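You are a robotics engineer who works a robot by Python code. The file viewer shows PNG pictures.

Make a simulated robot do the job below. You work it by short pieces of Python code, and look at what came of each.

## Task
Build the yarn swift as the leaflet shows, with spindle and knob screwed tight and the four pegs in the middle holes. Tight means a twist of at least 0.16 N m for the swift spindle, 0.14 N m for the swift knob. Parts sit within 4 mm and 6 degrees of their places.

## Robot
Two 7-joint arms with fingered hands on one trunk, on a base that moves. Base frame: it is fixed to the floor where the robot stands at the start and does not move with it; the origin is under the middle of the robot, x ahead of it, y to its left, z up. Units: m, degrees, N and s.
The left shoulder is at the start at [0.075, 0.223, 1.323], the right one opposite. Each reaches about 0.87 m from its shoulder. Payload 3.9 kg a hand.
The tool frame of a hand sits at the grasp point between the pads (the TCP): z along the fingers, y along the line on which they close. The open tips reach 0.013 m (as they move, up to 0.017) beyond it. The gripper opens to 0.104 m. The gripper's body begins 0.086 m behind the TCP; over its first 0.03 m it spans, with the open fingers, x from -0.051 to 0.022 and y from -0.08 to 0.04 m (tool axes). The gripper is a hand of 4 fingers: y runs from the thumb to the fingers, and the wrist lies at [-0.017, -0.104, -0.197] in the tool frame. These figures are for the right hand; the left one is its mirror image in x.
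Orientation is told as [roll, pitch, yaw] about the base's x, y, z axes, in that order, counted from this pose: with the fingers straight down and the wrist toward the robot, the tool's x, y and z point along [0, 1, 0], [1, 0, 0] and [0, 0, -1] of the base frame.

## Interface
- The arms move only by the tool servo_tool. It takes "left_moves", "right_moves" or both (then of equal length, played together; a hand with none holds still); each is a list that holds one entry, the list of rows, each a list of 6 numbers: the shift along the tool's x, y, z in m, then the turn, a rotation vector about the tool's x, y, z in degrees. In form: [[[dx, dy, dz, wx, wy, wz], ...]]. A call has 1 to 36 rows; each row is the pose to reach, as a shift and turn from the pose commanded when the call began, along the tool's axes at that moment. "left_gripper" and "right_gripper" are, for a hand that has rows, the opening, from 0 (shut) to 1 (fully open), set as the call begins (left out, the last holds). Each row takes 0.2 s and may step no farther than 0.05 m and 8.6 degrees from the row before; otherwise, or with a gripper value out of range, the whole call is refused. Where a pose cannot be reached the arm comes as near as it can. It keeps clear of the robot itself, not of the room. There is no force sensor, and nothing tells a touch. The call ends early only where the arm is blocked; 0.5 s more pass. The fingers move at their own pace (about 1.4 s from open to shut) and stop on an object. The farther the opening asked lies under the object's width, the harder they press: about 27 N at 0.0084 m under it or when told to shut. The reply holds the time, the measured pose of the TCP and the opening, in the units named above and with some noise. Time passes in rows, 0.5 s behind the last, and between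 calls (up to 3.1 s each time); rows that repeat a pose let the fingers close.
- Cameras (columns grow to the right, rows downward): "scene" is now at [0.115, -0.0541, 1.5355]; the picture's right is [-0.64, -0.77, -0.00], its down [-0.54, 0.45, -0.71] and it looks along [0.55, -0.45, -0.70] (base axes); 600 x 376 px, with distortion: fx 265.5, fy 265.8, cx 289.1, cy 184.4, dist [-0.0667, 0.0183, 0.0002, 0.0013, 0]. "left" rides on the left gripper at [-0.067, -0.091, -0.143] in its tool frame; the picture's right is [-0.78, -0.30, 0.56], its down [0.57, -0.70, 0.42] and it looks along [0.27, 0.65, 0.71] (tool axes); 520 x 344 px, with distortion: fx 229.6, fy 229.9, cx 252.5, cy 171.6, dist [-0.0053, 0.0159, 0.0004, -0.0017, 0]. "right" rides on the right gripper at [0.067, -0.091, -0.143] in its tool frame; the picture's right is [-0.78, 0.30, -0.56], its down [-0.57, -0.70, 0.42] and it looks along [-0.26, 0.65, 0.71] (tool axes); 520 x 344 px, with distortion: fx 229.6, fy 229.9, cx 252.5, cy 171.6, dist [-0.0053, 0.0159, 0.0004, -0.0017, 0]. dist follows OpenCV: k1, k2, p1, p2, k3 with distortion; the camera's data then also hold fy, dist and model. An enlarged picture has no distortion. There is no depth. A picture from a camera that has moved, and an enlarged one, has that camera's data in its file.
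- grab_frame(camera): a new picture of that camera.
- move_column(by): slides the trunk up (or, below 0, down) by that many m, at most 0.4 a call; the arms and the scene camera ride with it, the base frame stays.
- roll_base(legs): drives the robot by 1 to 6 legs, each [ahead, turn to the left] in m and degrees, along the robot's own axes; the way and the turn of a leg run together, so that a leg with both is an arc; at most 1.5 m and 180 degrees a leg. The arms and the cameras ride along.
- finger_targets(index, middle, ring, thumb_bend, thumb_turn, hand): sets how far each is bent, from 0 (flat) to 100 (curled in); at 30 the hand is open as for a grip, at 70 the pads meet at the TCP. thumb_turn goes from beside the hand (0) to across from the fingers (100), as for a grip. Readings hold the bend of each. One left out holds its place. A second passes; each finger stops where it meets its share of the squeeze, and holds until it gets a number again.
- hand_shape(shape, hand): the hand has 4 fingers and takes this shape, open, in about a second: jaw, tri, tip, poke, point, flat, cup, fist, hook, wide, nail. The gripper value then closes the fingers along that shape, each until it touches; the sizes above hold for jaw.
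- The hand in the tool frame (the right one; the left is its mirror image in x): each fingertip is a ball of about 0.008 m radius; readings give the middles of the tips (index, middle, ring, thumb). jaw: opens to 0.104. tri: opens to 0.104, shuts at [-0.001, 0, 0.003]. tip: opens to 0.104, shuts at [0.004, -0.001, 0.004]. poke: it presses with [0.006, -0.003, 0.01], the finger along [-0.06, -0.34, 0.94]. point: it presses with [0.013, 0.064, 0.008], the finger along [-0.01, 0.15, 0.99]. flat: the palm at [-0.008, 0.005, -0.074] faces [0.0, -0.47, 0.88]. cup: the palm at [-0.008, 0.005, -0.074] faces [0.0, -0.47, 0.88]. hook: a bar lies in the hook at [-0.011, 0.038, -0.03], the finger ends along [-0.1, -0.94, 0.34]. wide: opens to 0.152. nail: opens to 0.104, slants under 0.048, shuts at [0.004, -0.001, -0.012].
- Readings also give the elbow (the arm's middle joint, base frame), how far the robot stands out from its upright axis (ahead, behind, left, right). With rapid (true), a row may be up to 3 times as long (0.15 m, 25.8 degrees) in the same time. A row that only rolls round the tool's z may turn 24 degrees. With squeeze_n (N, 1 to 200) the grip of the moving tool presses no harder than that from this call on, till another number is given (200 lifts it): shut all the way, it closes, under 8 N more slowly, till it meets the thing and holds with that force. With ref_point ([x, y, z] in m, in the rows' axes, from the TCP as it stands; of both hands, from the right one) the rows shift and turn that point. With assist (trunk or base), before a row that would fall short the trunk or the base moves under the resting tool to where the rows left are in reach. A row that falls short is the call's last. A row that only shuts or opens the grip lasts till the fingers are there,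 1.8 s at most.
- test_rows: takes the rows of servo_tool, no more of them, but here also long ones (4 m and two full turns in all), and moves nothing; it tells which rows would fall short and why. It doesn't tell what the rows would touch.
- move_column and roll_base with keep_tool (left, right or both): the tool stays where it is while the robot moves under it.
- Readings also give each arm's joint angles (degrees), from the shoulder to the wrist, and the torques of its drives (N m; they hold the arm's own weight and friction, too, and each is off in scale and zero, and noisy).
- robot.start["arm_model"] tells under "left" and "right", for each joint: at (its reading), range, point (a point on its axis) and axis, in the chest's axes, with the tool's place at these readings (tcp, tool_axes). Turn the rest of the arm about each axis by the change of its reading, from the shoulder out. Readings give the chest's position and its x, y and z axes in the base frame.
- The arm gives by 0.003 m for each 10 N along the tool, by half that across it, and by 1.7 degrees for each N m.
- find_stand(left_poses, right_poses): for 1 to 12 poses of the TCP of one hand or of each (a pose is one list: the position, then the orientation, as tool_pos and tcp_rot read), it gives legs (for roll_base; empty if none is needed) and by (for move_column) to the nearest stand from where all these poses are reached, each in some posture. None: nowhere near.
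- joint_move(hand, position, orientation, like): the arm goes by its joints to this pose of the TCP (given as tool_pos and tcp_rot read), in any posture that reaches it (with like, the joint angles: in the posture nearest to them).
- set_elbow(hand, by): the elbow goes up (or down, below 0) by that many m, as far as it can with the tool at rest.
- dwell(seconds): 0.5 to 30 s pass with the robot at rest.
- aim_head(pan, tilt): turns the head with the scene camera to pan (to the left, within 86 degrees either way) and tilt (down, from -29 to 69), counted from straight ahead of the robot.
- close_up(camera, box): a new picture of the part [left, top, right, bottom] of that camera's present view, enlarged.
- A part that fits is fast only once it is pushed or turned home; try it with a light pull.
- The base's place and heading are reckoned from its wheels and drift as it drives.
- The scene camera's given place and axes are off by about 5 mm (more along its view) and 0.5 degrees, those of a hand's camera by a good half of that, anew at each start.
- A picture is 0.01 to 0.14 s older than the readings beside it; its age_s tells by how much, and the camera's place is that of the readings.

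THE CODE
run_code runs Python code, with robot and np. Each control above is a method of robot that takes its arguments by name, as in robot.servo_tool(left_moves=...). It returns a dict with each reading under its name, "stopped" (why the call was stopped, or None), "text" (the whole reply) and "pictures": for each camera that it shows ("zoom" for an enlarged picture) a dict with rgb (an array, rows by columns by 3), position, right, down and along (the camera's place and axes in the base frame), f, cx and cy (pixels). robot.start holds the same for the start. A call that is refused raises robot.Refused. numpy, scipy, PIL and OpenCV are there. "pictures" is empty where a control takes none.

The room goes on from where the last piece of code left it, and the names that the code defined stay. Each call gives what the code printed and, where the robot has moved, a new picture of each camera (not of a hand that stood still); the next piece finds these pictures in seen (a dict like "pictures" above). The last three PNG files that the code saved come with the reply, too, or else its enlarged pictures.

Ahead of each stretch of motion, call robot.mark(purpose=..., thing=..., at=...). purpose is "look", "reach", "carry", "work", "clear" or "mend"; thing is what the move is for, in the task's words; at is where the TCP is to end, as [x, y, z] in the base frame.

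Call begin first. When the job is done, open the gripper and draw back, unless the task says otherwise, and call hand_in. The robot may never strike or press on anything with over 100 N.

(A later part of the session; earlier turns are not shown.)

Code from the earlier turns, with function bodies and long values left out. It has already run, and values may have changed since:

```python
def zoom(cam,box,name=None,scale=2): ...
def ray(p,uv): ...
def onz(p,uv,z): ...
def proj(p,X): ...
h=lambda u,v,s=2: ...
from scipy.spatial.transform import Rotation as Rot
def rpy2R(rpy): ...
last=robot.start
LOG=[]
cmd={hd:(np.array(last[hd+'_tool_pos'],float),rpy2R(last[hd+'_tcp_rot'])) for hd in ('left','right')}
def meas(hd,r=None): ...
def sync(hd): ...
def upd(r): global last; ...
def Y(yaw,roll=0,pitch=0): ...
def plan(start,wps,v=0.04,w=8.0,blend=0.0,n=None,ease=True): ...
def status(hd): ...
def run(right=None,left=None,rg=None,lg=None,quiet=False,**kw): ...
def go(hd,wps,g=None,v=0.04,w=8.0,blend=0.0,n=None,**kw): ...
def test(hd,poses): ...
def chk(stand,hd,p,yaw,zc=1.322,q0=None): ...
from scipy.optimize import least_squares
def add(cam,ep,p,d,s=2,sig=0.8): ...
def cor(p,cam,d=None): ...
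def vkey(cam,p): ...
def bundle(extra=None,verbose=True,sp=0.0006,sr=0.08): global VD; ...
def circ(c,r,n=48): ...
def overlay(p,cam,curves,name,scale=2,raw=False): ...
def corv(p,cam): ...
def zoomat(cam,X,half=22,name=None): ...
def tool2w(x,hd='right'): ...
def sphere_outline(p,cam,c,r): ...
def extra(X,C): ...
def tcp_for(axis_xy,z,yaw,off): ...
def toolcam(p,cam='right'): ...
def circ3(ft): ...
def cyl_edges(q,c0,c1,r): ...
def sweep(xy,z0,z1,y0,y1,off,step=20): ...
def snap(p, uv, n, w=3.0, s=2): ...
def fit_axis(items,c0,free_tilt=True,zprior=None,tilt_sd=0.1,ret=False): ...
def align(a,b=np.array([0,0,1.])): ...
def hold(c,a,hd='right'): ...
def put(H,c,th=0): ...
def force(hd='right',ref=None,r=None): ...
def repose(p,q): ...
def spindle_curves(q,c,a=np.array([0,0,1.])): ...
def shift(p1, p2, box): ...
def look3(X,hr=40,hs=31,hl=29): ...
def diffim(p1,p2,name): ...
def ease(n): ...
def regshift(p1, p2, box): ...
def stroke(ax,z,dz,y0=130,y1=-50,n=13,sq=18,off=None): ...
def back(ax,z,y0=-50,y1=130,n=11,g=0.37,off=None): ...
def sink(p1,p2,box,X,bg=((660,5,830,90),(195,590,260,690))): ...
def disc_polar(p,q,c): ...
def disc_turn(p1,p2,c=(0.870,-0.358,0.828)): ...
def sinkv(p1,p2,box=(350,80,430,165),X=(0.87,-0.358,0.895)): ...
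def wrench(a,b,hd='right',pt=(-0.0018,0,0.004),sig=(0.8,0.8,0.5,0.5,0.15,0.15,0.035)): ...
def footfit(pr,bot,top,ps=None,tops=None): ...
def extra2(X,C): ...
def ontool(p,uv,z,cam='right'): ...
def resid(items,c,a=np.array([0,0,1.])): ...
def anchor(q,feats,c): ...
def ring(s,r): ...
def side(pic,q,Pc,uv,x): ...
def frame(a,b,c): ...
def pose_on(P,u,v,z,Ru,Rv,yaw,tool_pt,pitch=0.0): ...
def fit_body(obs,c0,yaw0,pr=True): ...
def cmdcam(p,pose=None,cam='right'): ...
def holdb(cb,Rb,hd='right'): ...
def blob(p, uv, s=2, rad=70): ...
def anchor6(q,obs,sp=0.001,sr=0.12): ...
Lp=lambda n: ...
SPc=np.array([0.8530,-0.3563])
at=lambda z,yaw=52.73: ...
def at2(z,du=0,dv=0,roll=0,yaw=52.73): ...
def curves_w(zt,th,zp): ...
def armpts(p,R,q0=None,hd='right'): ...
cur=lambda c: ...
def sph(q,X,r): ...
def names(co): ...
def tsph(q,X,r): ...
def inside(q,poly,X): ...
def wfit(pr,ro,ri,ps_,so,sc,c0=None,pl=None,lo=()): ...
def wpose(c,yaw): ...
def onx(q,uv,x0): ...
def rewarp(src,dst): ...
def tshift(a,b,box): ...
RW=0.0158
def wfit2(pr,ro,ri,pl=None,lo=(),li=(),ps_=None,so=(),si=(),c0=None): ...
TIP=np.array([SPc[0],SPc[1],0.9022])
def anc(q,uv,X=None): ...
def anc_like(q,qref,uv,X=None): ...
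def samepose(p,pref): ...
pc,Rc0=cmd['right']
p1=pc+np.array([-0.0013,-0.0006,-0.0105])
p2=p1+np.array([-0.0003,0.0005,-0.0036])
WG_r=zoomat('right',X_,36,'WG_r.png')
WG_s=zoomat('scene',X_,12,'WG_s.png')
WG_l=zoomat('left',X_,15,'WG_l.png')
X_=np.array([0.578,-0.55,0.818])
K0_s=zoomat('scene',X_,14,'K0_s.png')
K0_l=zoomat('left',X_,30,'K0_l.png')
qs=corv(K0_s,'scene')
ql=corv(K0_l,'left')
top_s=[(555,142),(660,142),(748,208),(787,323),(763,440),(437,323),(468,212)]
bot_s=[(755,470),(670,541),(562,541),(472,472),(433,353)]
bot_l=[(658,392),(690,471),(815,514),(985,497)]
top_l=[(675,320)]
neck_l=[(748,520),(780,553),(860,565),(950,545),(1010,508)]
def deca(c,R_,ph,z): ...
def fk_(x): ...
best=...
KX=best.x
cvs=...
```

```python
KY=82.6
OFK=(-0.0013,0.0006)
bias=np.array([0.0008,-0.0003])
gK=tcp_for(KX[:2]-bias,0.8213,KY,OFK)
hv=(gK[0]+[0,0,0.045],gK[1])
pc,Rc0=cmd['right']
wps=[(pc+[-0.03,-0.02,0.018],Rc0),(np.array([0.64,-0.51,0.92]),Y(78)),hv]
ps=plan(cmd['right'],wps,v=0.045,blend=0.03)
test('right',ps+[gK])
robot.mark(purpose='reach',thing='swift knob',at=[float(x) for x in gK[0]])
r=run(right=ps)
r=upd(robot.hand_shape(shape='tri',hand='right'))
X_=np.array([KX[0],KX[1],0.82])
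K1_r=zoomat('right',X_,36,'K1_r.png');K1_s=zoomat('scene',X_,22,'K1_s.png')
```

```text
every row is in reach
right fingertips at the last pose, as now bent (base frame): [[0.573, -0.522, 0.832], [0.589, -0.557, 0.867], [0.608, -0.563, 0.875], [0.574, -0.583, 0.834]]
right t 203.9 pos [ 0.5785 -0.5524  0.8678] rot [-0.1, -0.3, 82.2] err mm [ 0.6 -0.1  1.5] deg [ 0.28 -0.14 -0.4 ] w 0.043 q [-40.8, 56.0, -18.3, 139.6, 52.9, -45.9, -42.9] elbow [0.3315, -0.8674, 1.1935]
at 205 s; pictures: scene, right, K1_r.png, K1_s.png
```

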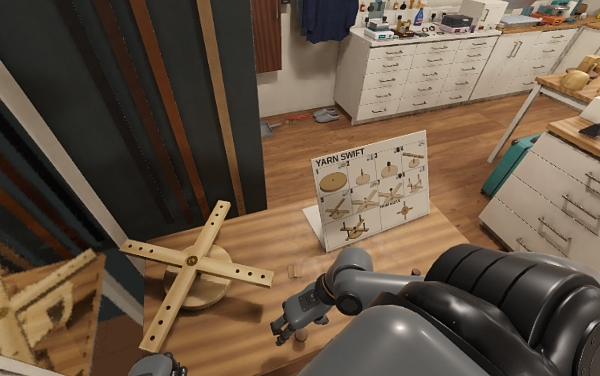

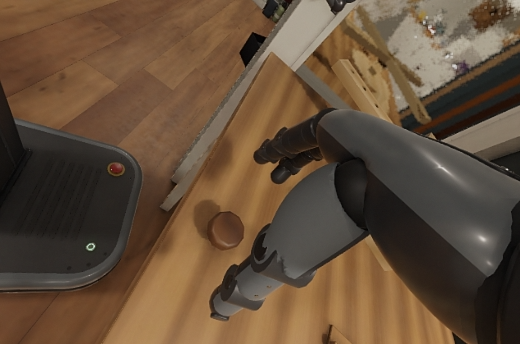

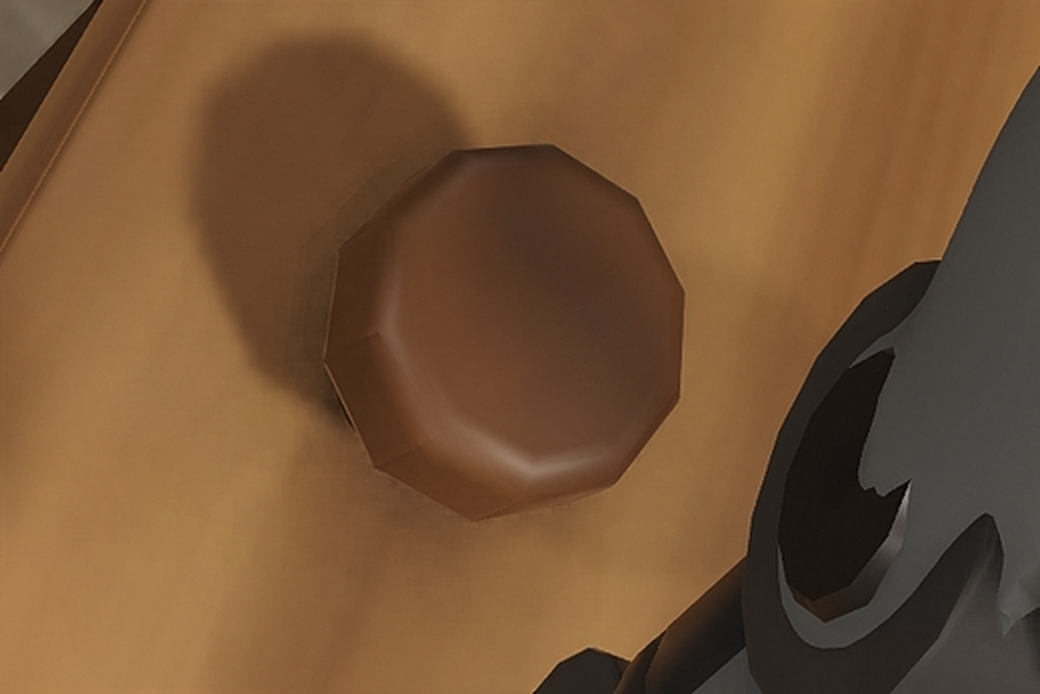

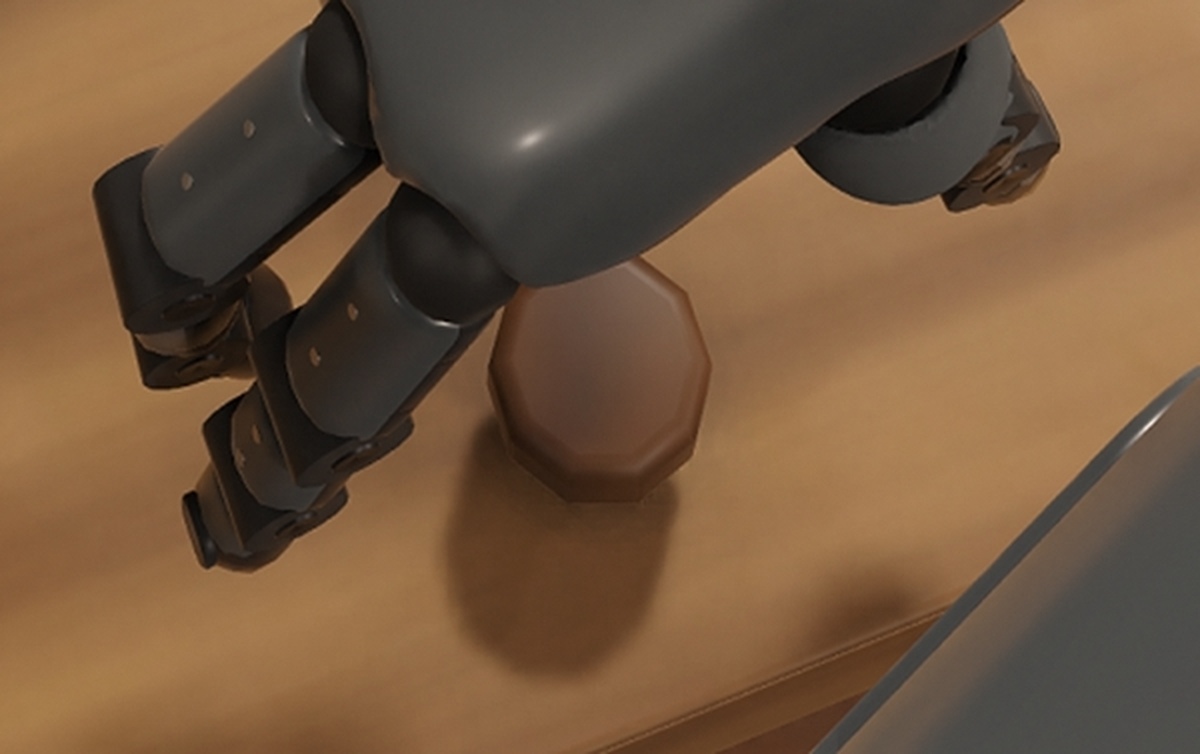

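```python
def kfit(views,x0,free_shape=False,tilt=False,verbose=True):
    # views: (q, top vertices, bottom vertices); x: centre of the head's underside, phase, tilt
    def model(x):
        a=np.array([x[4],x[5],1.]);a/=np.linalg.norm(a);A_=align(a).T; R_=x[6] if free_shape else KR; hp=x[7] if free_shape else KH
        return [x[:3]+deca([0,0],R_,x[3],z_)@A_.T for z_ in (hp,0)]
    def f(x):
        Vt,Vb=model(x);out=[]
        for q,tp,bt in views:
            for V_,pts in ((Vt,tp),(Vb,bt)):
                if not len(pts): continue
                U=proj(q,V_)
                for uv in pts:
                    e=U-np.array(h(*uv)); out+=list(e[np.argmin(np.linalg.norm(e,axis=1))])
        out+=[x[4]/(0.2 if tilt else 1e-5),x[5]/(0.2 if tilt else 1e-5)]
        if not free_shape: out+=[x[6]-KR,x[7]-KH]
        return np.array(out)
    s=min((least_squares(f,np.r_[x0,ph,0,0,KR,KH],x_scale=[1e-3]*3+[1,0.02,0.02,1e-3,1e-3],loss='soft_l1') for ph in (0,9,18,27)),key=lambda s:s.cost)
    sd=np.sqrt(np.diag(np.linalg.pinv(s.jac.T@s.jac)))
    if verbose: print('c',s.x[:3],'+-',np.round(sd[:3]*1000,2),'phase',round(s.x[3]%36,1),'tilt',np.round(np.degrees(s.x[4:6]),2),'+-',np.round(np.degrees(sd[4:6]),2),'R,H',s.x[6:],'res',np.round(f(s.x),1))
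    a=np.array([s.x[4],s.x[5],1.]); return s.x[:3],a/np.linalg.norm(a),s.x[3],model(s.x)
KR,KH=0.017,0.009
Pm,Rm=meas('right');q1=cmdcam(K1_r,(Pm,Rm))
vr=(q1,[(455,150),(552,145),(637,198),(685,292),(680,397),(613,487),(378,335),(420,448)],[(340,248),(324,360),(374,467),(474,520)])
c_,a_,ph_,M_=kfit([vr,(qs,top_s,bot_s),(ql,top_l,bot_l)],np.r_[KX[:2],0.8154],free_shape=True)
print('tool',np.round(Rm.T@(c_-Pm)*1000,1))
c2_,a_,ph_,M_=kfit([vr],np.r_[KX[:2],0.8154])
print('tool',np.round(Rm.T@(c2_-Pm)*1000,1))
o_,d_=ray(q1,proj(q1,c2_)); c3_=o_+d_*(0.8154-o_[2])/d_[2]; print(c3_,np.round(Rm.T@(c3_-Pm)*1000,1))
```

```text
c [ 0.5794 -0.5514  0.8165] +- [0.1  0.1  0.18] phase 28.3 tilt [0. 0.] +- [0. 0.] R,H [0.017  0.0089] res [ 1.3  1.4  1.1  0.8  1.9  2.4  2.2  4.5  1.4  6.3  3.3  1.6 -4.1  2.1  0.7  1.   2.3  1.5  2.1  1.3  1.9  1.6 -0.5  3.  -2.9  0.5 -1.4  0.9 -0.4
  3.1 -0.7  3.3 -3.6  3.4 -3.9  1.9 -2.9  0.  -1.8  2.4 -2.9  3.3 -4.4  2.9 -4.6  0.3 -2.5  1.3  3.7 -3.4  3.7 -0.5  2.7  0.4  2.1 -0.3  6.   0.1
  0.   0. ]
tool [-0.5  0.7 51.3]
c [ 0.5791 -0.551   0.8162] +- [0.33 0.34 0.76] phase 28.8 tilt [ 0. -0.] +- [0. 0.] R,H [0.017 0.009] res [-0.6 -0.1 -1.  -1.2 -0.2 -0.1  0.3  1.7 -0.   3.2  2.3 -1.4 -5.1  0.6 -0.  -1.   0.7  0.3  1.  -0.1  1.  -0.3 -1.3  0.5  0.  -0.   0.   0. ]
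tool [-0.2  1.  51.6]
[ 0.5795 -0.5507  0.8154] [-0.5  1.4 52.4]
at 205 s; pictures: none, as the robot has not moved
```

```python
RK=Y(KY)@Rot.from_euler('x',-2.0,degrees=True).as_matrix()
pK=gK[0]+Y(KY)@np.array([0.0007,0.0002,0])
r=run(right=[(pK+[0,0,dz],RK) for dz in (0.039,0.028,0.017,0.008,0.002,0)],rg=0.42,squeeze_n=200)
r=run(right=[(pK,RK)],rg=0.235,squeeze_n=6)
print(r['right_fingertips'],circ3(r['right_fingertips']))
K2_r=zoomat('right',X_,42,'K2_r.png');K2_l=zoomat('left',X_,36,'K2_l.png')
```

```text
right t 206.6 pos [ 0.5781 -0.5507  0.8215] rot [0.0, -1.8, 82.6] err mm [0.9 1.3 0.2] deg [-0.2   0.03 -0.  ] w 0.0412 q [-37.3, 52.8, -22.8, 131.3, 55.4, -42.0, -49.7] elbow [0.3347, -0.8552, 1.1753]
right t 207.9 pos [ 0.5782 -0.5508  0.8216] rot [-0.1, -1.8, 82.6] err mm [1.  1.2 0.3] deg [-0.21 -0.07 -0.  ] w 0.0291 q [-37.3, 52.9, -22.8, 131.3, 55.3, -42.0, -49.7] elbow [0.3347, -0.8552, 1.1753]
[[0.0092, 0.0219, 0.0036], [-0.0108, 0.0222, 0.0035], [-0.0306, -0.0066, -0.0579], [-0.001, -0.0222, 0.0024]] (array([-0.0011,  0.0011]), np.float64(0.023256452947308895))
at 208 s; pictures: scene, right, K2_r.png, K2_l.png
```

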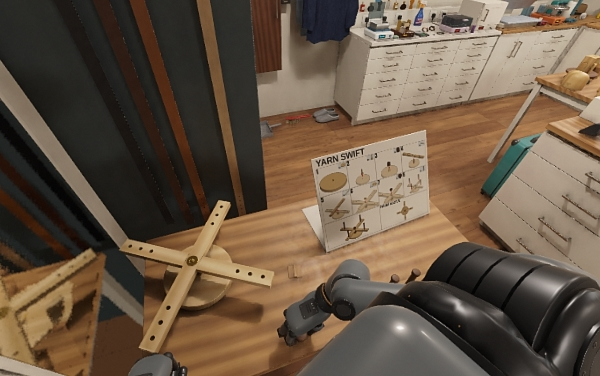

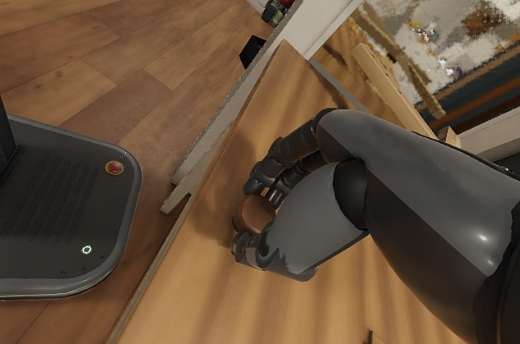

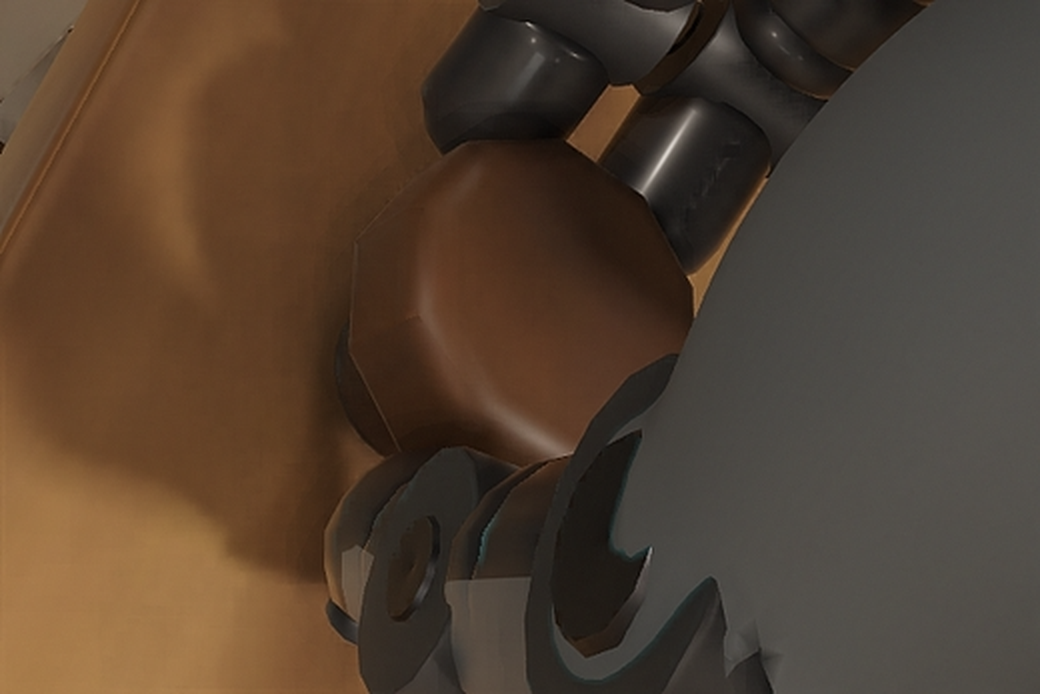

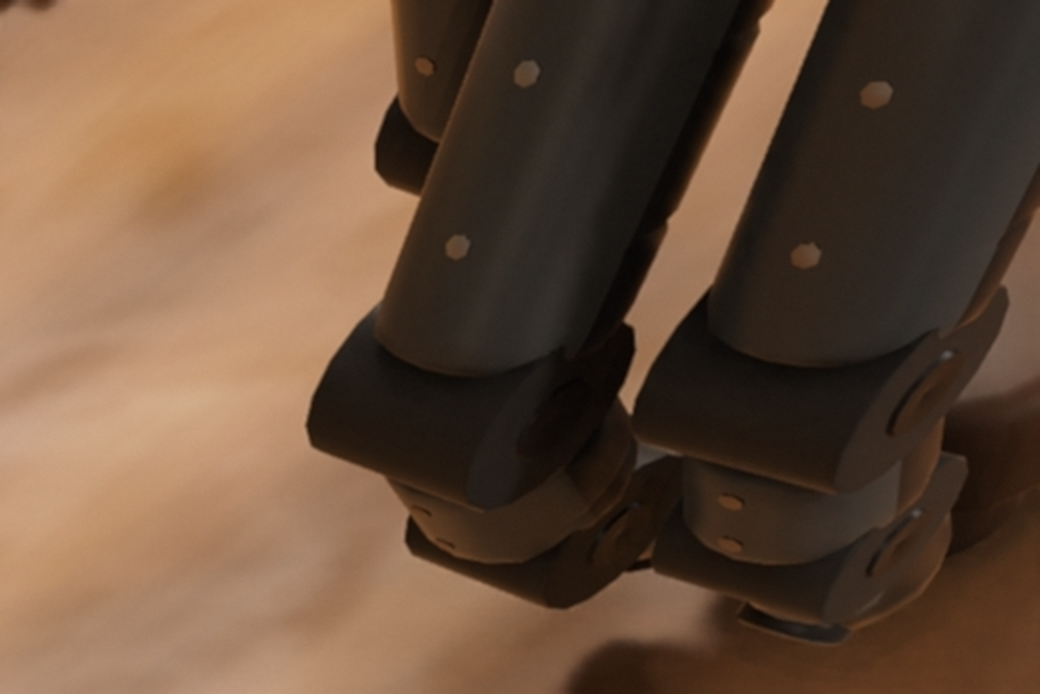

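```python
for L in LOG:
    if L.get('left_shape')=='flat' and 'left_tool_pos' in L: print(L['time_s'],L['left_tool_pos'],L['left_tcp_rot'],L['left_fingertips'],L['left_joint torques'])
RX=Rot.from_euler('x',-2.0,degrees=True).as_matrix()
def kpose(z,yaw,off=OFK,ax=None,Rr=None):
    ax=SPc[:2]-bias if ax is None else ax
    return (tcp_for(ax,z,yaw,off)[0],Y(yaw)@(RX if Rr is None else Rr))
hvK=kpose(0.9255,140)
wr=[(pK+[0,0,0.03],RK),(np.array([0.66,-0.56,0.93]),Y(95)@RX),(np.r_[hvK[0][:2]+[-0.02,-0.03],0.945],Y(134)@RX),hvK]
psr=plan(cmd['right'],wr,v=0.04,blend=0.03);print(len(psr))
test('right',psr+[kpose(0.915,y_) for y_ in range(140,-101,-20)])
LY=7.5;dL=np.array([np.cos(np.radians(LY)),np.sin(np.radians(LY))]);nL=np.array([-dL[1],dL[0]])
LH=np.r_[SPc[:2]-dL*0.172-nL*0.011,0.824]
wl=[(np.array([0.59,-0.35,0.90]),Y(0)),(np.r_[LH[:2]-dL*0.045,0.832],Y(LY)),(LH,Y(LY)),(np.r_[LH[:2],0.805],Y(LY))]
psl=plan(cmd['left'],wl,v=0.03,blend=0.012);print(len(psl),LH)
test('left',psl)
```

```text
100.8 [0.578, -0.2762, 0.9285] [-0.3, 0.0, -12.1] [[-0.0158, 0.091, -0.0194], [0.0103, 0.1025, -0.0166], [0.039, 0.0941, -0.0211], [-0.0465, 0.0526, -0.0437]] [2.07, 1.49, 2.36, 8.89, -1.31, 0.66, 0.12]
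103.3 [0.6845, -0.3345, 0.8112] [-0.2, -0.5, -12.2] [[-0.0167, 0.0951, -0.0242], [0.0115, 0.1065, -0.021], [0.0386, 0.0968, -0.0235], [-0.0418, 0.0559, -0.0463]] [4.76, -1.69, 2.08, 7.47, -0.93, 0.37, 0.12]
104.2 [0.6842, -0.3363, 0.8062] [-0.2, -1.2, -11.9] [[-0.0171, 0.0953, -0.0249], [0.011, 0.1078, -0.0232], [0.039, 0.0979, -0.025], [-0.0418, 0.0559, -0.0463]] [3.09, -0.79, 1.31, 5.63, -0.21, -0.27, 0.08]
106.1 [0.6851, -0.336, 0.8076] [-0.2, -1.9, -12.2] [[-0.0165, 0.0957, -0.0238], [0.0108, 0.1072, -0.0199], [0.0394, 0.0967, -0.0236], [-0.0418, 0.0559, -0.0463]] [1.98, -0.11, 0.66, 4.4, 0.29, -0.77, 0.01]
107.2 [0.6851, -0.3368, 0.8087] [-0.1, -2.0, -12.2] [[-0.0165, 0.0957, -0.0238], [0.0113, 0.1043, -0.0194], [0.0394, 0.0967, -0.0236], [-0.0418, 0.0559, -0.0463]] [1.19, 0.37, 0.29, 4.1, 0.45, -0.88, 0.06]
108.4 [0.6859, -0.3367, 0.8089] [-0.1, -2.0, -12.3] [[-0.0165, 0.0957, -0.0238], [0.0113, 0.1043, -0.0194], [0.0394, 0.0967, -0.0236], [-0.0418, 0.0559, -0.0463]] [2.01, -0.23, 0.59, 4.06, 0.36, -0.89, 0.04]
110.3 [0.6859, -0.3372, 0.8082] [0.0, -2.2, -12.2] [[-0.0165, 0.0957, -0.0238], [0.0113, 0.1043, -0.0194], [0.0394, 0.0967, -0.0236], [-0.0418, 0.0559, -0.0463]] [2.45, -0.45, 0.59, 3.89, 0.46, -0.97, -0.01]
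113.8 [0.5727, -0.2749, 0.9305] [-0.3, -0.1, -12.0] [[-0.0165, 0.0957, -0.0238], [0.0113, 0.1043, -0.0194], [0.0394, 0.0967, -0.0236], [-0.0418, 0.0559, -0.0463]] [2.16, 1.32, 2.06, 8.88, -1.23, 0.57, 0.09]
12
right hand would fall short: row 25 (row 25: joint 7 at its end (1 is at the shoulder); short by 0.002 m and 23.0 degrees; another posture of the arm reaches the last pose; with assist the robot looks for a place from which the rows are in reach)
right fingertips at the last pose, as now bent (base frame): [[0.86, -0.38, 0.912], [0.84, -0.376, 0.912], [0.826, -0.342, 0.974], [0.858, -0.335, 0.913]]
10 [ 0.6839 -0.3897  0.824 ]
every row is in reach
left fingertips at the last pose, as now bent (base frame): [[0.68, -0.398, 0.86], [0.675, -0.38, 0.86], [0.67, -0.361, 0.866], [0.704, -0.409, 0.823]]
at 208 s; pictures: scene
```

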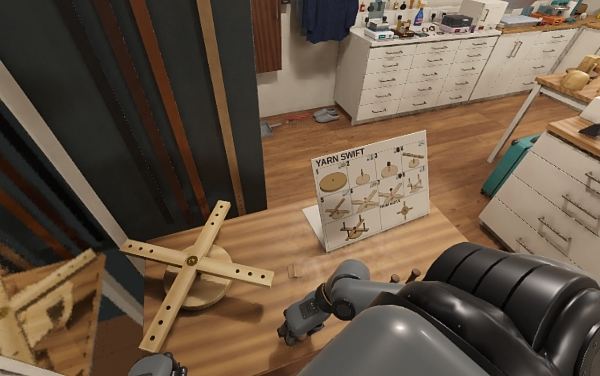

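```python
hvK=kpose(0.9255,148)
wr=[(pK+[0,0,0.03],RK),(np.array([0.66,-0.56,0.93]),Y(98)@RX),(np.r_[hvK[0][:2]+[-0.02,-0.03],0.945],Y(141)@RX),hvK]
psr=plan(cmd['right'],wr,v=0.036,blend=0.03)
t_=test('right',psr+[kpose(0.915,y_) for y_ in list(range(148,-60,-20))+[-68]])
psl=plan(cmd['left'],wl[:3],v=0.028,blend=0.012)+[(np.r_[LH[:2],z_],Y(LY)) for z_ in (0.814,0.807)]
if 'every row' in t_['text']:
    robot.mark(purpose='reach',thing='swift base',at=[float(LH[0]),float(LH[1]),0.807])
    r=upd(robot.hand_shape(shape='flat',hand='left')); L0=dict(r)
    robot.mark(purpose='carry',thing='swift knob',at=[float(x) for x in hvK[0]])
    r=run(right=psr,left=[cmd['left']]*4+psl)
    print(r['right_fingertips'],r['right_grip_width'],r['left_joint torques'],r['left_fingertips'])
    X_=np.array([SPc[0],SPc[1],0.91])
    K3_r=zoomat('right',X_,50,'K3_r.png');K3_s=zoomat('scene',X_,16,'K3_s.png');K3_l=zoomat('left',X_,30,'K3_l.png')
```

```text
every row is in reach
right fingertips at the last pose, as now bent (base frame): [[0.871, -0.373, 0.912], [0.852, -0.38, 0.912], [0.823, -0.358, 0.974], [0.846, -0.335, 0.913]]
right t 212.5 pos [ 0.8527 -0.3584  0.9272] rot [0.0, -1.7, 148.0] err mm [ 0.7 -1.   1.7] deg [-0.16 -0.25 -0.  ] w 0.0277 q [52.1, 24.5, -44.1, 61.1, 90.4, -95.1, -97.6] elbow [0.6774, -0.6092, 1.1808]
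left t 212.5 pos [ 0.683  -0.3909  0.8094] rot [0.0, -0.9, 7.4] err mm [-0.9 -1.2  2.4] deg [ 0.12 -0.89 -0.1 ] w 0.0 q [0.8, 8.7, -63.9, 91.7, -29.8, -65.7, 66.2] elbow [0.3131, -0.1647, 1.0337]
[[0.0091, 0.0214, 0.004], [-0.0114, 0.02, 0.0033], [-0.0304, -0.0059, -0.0627], [0.0, -0.0227, 0.0033]] 0.0277 [3.82, -4.82, 0.71, 7.01, -0.76, 0.23, 0.1] [[-0.0162, 0.0949, -0.0242], [0.0117, 0.1085, -0.022], [0.0386, 0.0967, -0.0244], [-0.0412, 0.056, -0.047]]
at 212 s; pictures: scene, right, left, K3_r.png, K3_s.png, K3_l.png
```

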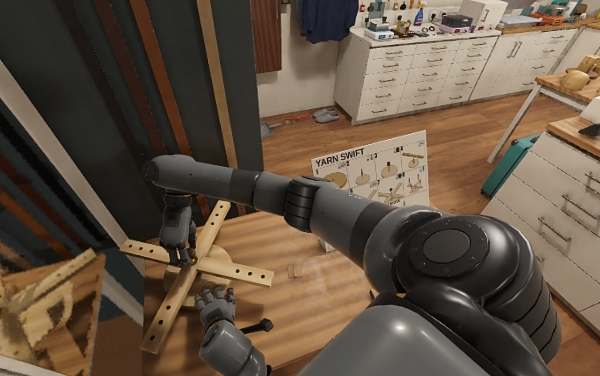

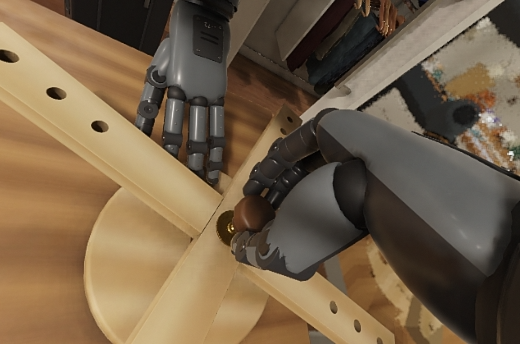

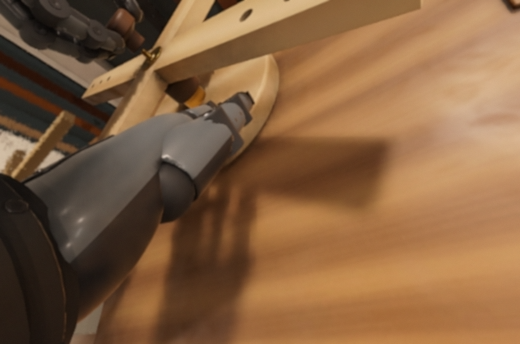

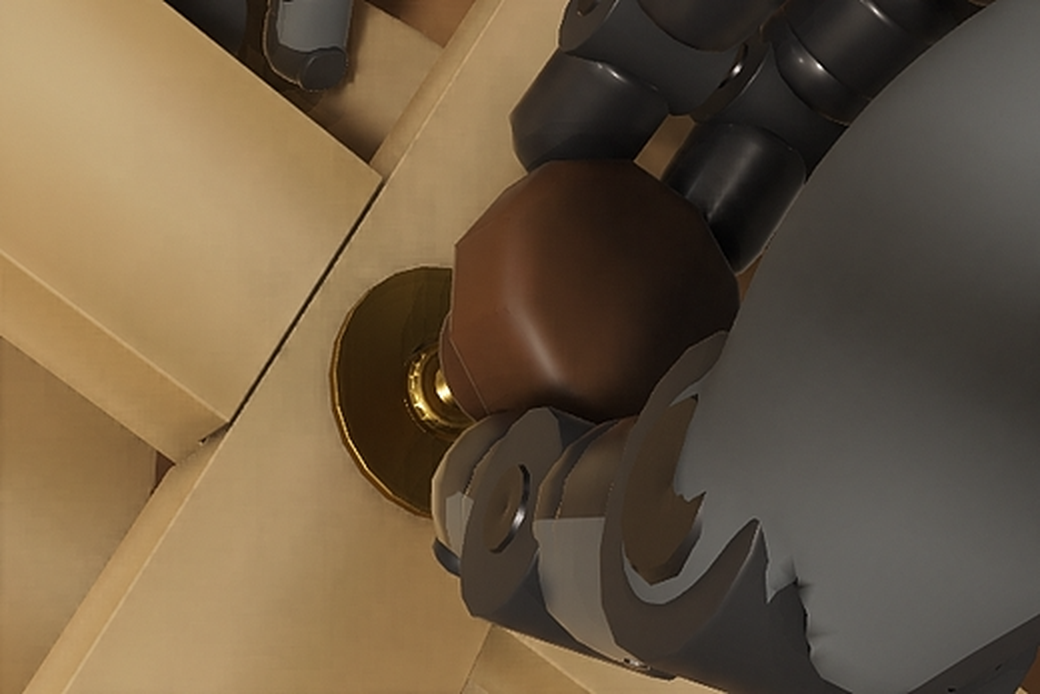

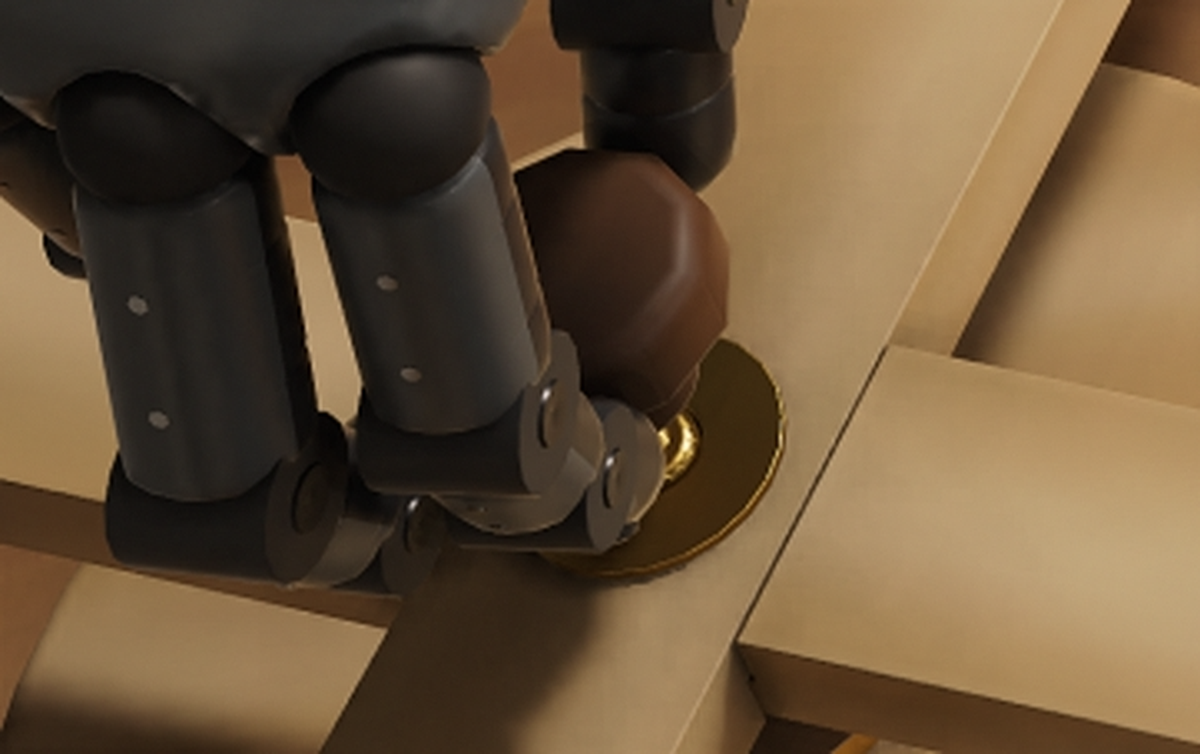

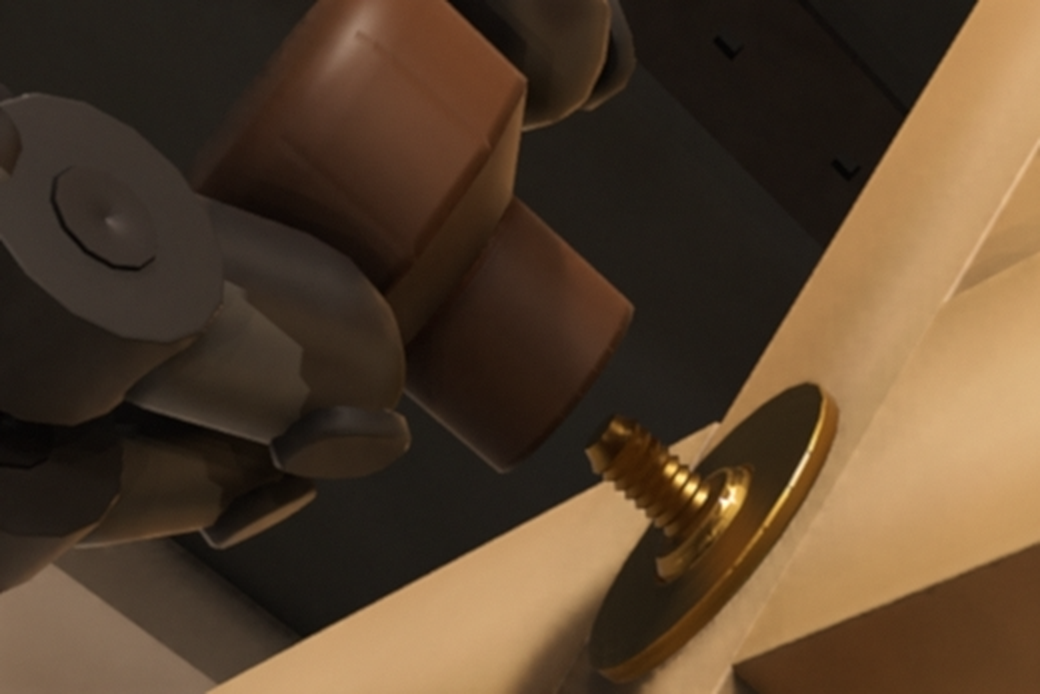

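```python
ZW=TIP[2]-0.0109   # top of the washer
def ancc(q,pts,c,r_):
    def mk(x):
        d=dict(q); d['position']=np.array(q['position'])+x[0]*np.array(q['right'])+x[1]*np.array(q['down']); return d
    C=circ(c,r_,360)
    def f(x):
        U=proj(mk(x),C); return np.array([np.linalg.norm(U-np.array(h(*uv)),axis=1).min() for uv in pts]+list(x/0.003))
    s=least_squares(f,[0,0],x_scale=1e-3,loss='soft_l1',diff_step=None); print('anchor',np.round(s.x*1000,2),np.round(f(s.x)[:-2],1)); return mk(s.x)
# washer centre from the earlier three views
qa=anc(corv(WG_l,'left'),(427,254));qb=anc(cmdcam(WG_r,(np.array([0.8575,-0.3583,0.9071]),rpy2R([-0.2,-0.2,52.1]))),(570,303));qc=anc(corv(WG_s,'scene'),(581,323))
it=[(qb,h(*uv),'c',RW,0) for uv in [(460,152),(380,185),(335,265),(335,370),(385,465),(460,520),(540,535),(640,465),(665,370),(645,275),(595,205)]]
it+=[(qa,h(*uv),'c',RW,0) for uv in [(630,186),(685,215),(680,305),(620,395),(530,485),(420,533),(365,510),(360,440),(410,340),(550,212)]]
it+=[(qc,h(*uv),'c',RW,0) for uv in [(600,235),(510,285),(440,385),(445,470),(510,530),(600,538),(700,495),(765,420)]]
cWa,aWa=fit_axis(it,TIP-[0,0,0.011],free_tilt=True); print('washer rel tip',np.round((cWa-TIP)*1000,1))
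K3_l2=zoomat('left',X_+[0,0,0.006],40,'K3_l2.png')
```

```text
shift [-0.6 -0.6 -1.3]
shift [ 1.  -0.4  0.6]
shift [-0.4 -0.  -0.2]
axis pt [ 0.8529 -0.3563  0.8919] +- [0.14 0.07 0.13] tilt deg [-0.69  0.07] +- [0.36 0.44] res [ 2.6  2.7  0.5 -0.2 -1.  -1.2  0.8  0.4  1.   2.1  2.2  0.   0.7  1.3 -1.3 -0.2 -0.1 -0.7 -0.6 -0.7 -0.4  0.2 -1.2 -0.4 -0.5  0.2  1.   0.9  0.1
 -0.1  0. ]
washer rel tip [ -0.1  -0.  -10.3]
at 212 s; pictures: K3_l2.png
```

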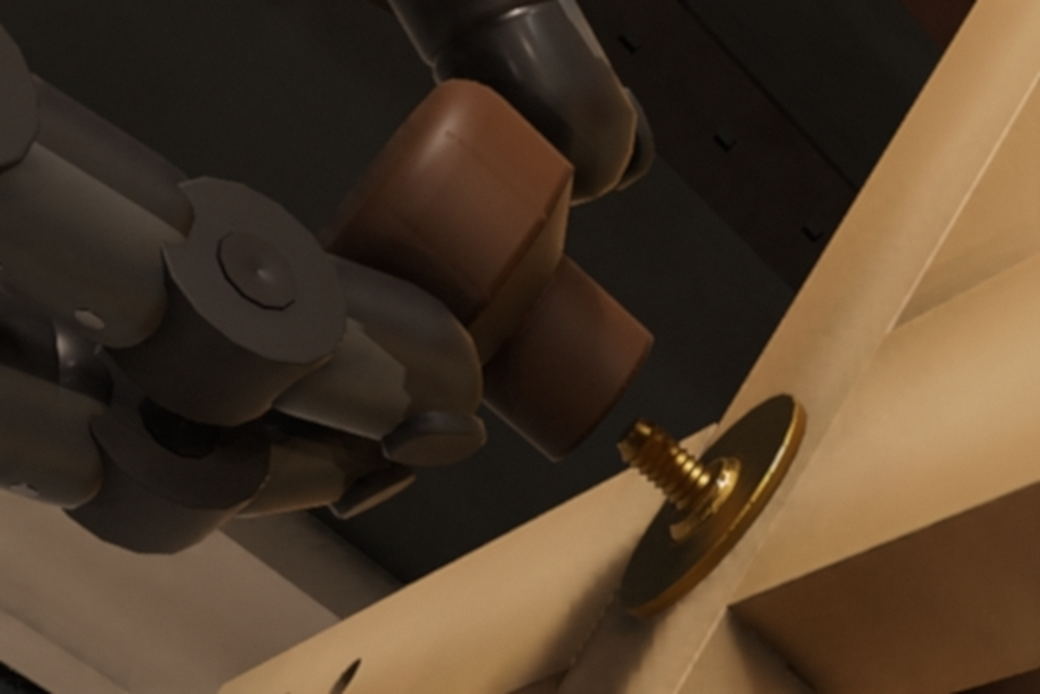

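```python
ZW=TIP[2]-0.0103; CWZ=np.array([TIP[0],TIP[1],ZW])
RN=0.009;S0=0.0132;S1=0.0222
def kmodel(x):
    a=np.array([x[3],x[4],1.]);a/=np.linalg.norm(a);A_=align(a).T
    return a,[x[:3]+deca([0,0],KR,x[5],s_)@A_.T for s_ in (x[7]+KH,x[7])],x[:3]+circ([0,0,0],x[6],180)@A_.T
def kfit2(views,x0,free=True,verbose=True):
    def f(x):
        a,(Vt,Vb),Nb=kmodel(x);out=[]
        for v_ in views:
            q=v_['q']
            for V_,key in ((Vt,'t'),(Vb,'b')):
                if key in v_:
                    U=proj(q,V_)
                    for uv in v_[key]: e=U-np.array(h(*uv)); out+=list(e[np.argmin(np.linalg.norm(e,axis=1))])
            for uv in v_.get('e',[]):
                o,d=ray(q,h(*uv)); n=np.cross(a,d);n/=np.linalg.norm(n); out.append((abs((o-x[:3])@n)-x[6])/np.linalg.norm(o-x[:3])*q['f'])
            if 'n' in v_:
                U=proj(q,Nb)
                for uv in v_['n']:
                    P_=np.array(h(*uv)); i=np.argmin(np.linalg.norm(U[:-1]-P_,axis=1)); t=U[i+1]-U[i-1 if i else -2]; t/=np.linalg.norm(t); out.append(t[0]*(P_-U[i])[1]-t[1]*(P_-U[i])[0])
        out+=[(x[6]-RN)/(0.001 if free else 1e-6),(x[7]-S0)/(0.001 if free else 1e-6)]
        return np.array(out)
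    s=min((least_squares(f,np.r_[x0,0,0,ph,RN,S0],x_scale=[1e-3]*3+[0.02,0.02,1,1e-3,1e-3],loss='soft_l1') for ph in (0,9,18,27)),key=lambda s:s.cost)
    sd=np.sqrt(np.diag(np.linalg.pinv(s.jac.T@s.jac)))
    if verbose: print('bottom rel tip mm',np.round((s.x[:3]-TIP)*1000,2),'+-',np.round(sd[:3]*1000,2),'tilt',np.round(np.degrees(s.x[3:5]),2),'+-',np.round(np.degrees(sd[3:5]),2),'phase',round(s.x[5]%36,1),'rn,s0',s.x[6:],'\nres',np.round(f(s.x),1))
    return s.x
def kdraw(q,x,name):
    a,(Vt,Vb),Nb=kmodel(x); overlay(q,'right',[Vt,Vb,Nb,Nb+a*0.010,circ(CWZ,RW),TIP,x[:3]],name,raw=True)
q1=ancc(cmdcam(K3_r,meas('right')),[(440,266),(385,280),(345,325),(335,390),(355,450),(395,497)],CWZ,RW)
q2=ancc(corv(K3_s,'scene'),[(735,345),(772,380),(783,430),(755,495),(700,548),(620,574),(560,567)],CWZ,RW)
q3=anc(corv(K3_l2,'left'),(629,431))
V3=[dict(q=q1,t=[(548,161),(635,161),(705,212),(738,285)],b=[(455,245),(448,335)],n=[(441,345),(445,380),(462,410)]),
    dict(q=q2,t=[(565,150),(655,154),(712,210),(728,258)],b=[(727,322),(683,385)]),
    dict(q=q3,b=[(572,167),(547,217),(487,302)],e=[(572,262),(610,297),(645,330),(490,406),(520,430),(548,454)],n=[(635,380),(600,422),(618,403)])]
xk=kfit2(V3,TIP+[0,0,0.005])
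kdraw(q1,xk,'o1.png');kdraw(q2,xk,'o2.png');kdraw(q3,xk,'o3.png')
```

```text
anchor [0.22 1.15] [1.1 0.2 0.3 0.4 0.4 0.4]
anchor [0.06 0.06] [0.7 0.7 0.8 1.  0.5 0.3 1.4]
shift [ 0.4 -0.7  0.4]
bottom rel tip mm [ 0.39 -0.63  3.82] +- [0.26 0.14 0.14] tilt [ 1.36 -0.08] +- [0.8  0.53] phase 23.8 rn,s0 [0.0089 0.0154] 
res [  0.9   0.1  -5.5  -1.7  -5.2  -3.4   0.5   0.8   0.    0.8   0.8   2.5  -0.7  -0.1   0.1   2.5  -0.6   1.    0.4  -1.3  -2.3 -10.6  12.1  -0.2
   1.5  -6.9   7.2   1.2  -0.1  -0.3  -0.6   0.5  -4.3  -0.1   0.3   0.3   0.5  -0.1  -0.3   0.4  -0.3   0.4  -0.1   2.2]
at 212 s; pictures: o1.png, o2.png, o3.png
```

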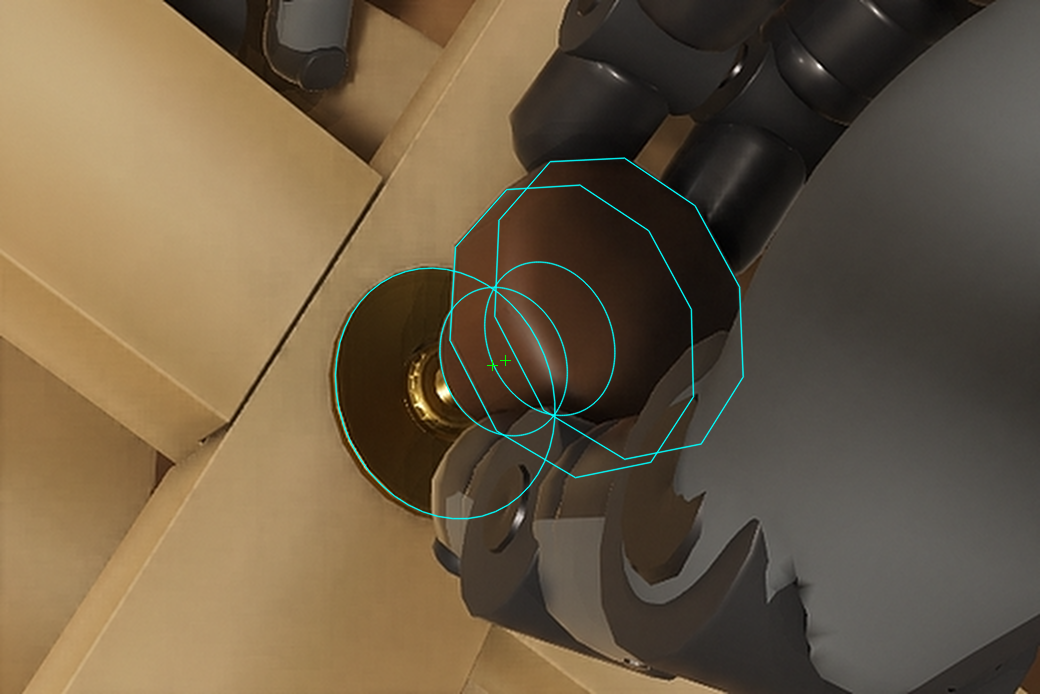

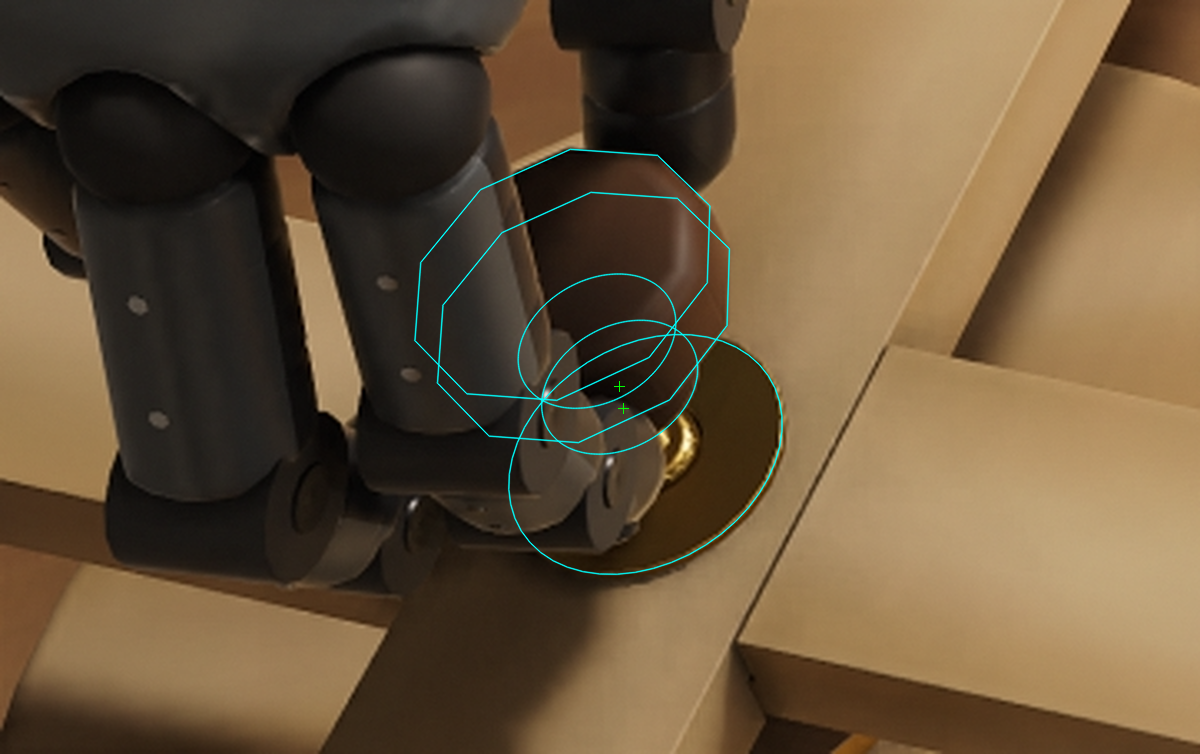

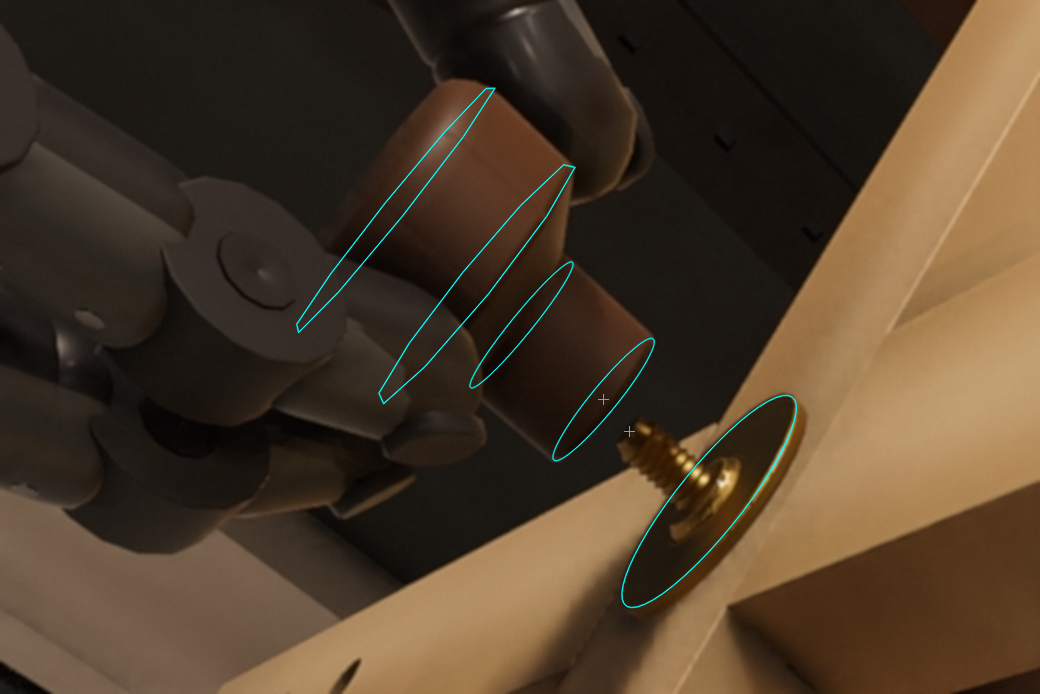

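```python
KF=dict(last)
pc,Rc0=cmd['right']
p1=pc+np.array([-0.0004,0.0006,0])
r=run(right=[(p1-[0,0,dz],Rc0) for dz in (0.002,0.005,0.0075,0.009)])
print(r['right_fingertips'],r['right_grip_width']);wrench(r,KF)
X_=np.array([SPc[0],SPc[1],0.905])
K4_l=zoomat('left',X_,34,'K4_l.png');K4_r=zoomat('right',X_,46,'K4_r.png')
```

```text
right t 213.8 pos [ 0.853  -0.3581  0.92  ] rot [0.0, -1.7, 148.0] err mm [ 1.4 -1.3  3.5] deg [-0.16 -0.25 -0.  ] w 0.0278 q [52.1, 23.6, -44.5, 59.4, 89.9, -94.5, -98.7] elbow [0.6785, -0.6069, 1.1793]
[[0.0091, 0.0214, 0.004], [-0.0114, 0.02, 0.0033], [-0.0304, -0.0059, -0.0627], [0.0, -0.0227, 0.0033]] 0.0278
dtau [-0.41 -0.69 -0.37 -0.47 -0.1   0.43 -0.14] 
F tool [-1.8 -0.2  2.8] +- [0.7 0.7 1.1] T [-0.007  0.001 -0.058] +- [0.096 0.098 0.07 ] res [ 0.22 -0.16  0.01 -0.27  0.01 -0.01 -0.  ]
at 214 s; pictures: scene, right, K4_l.png, K4_r.png
```

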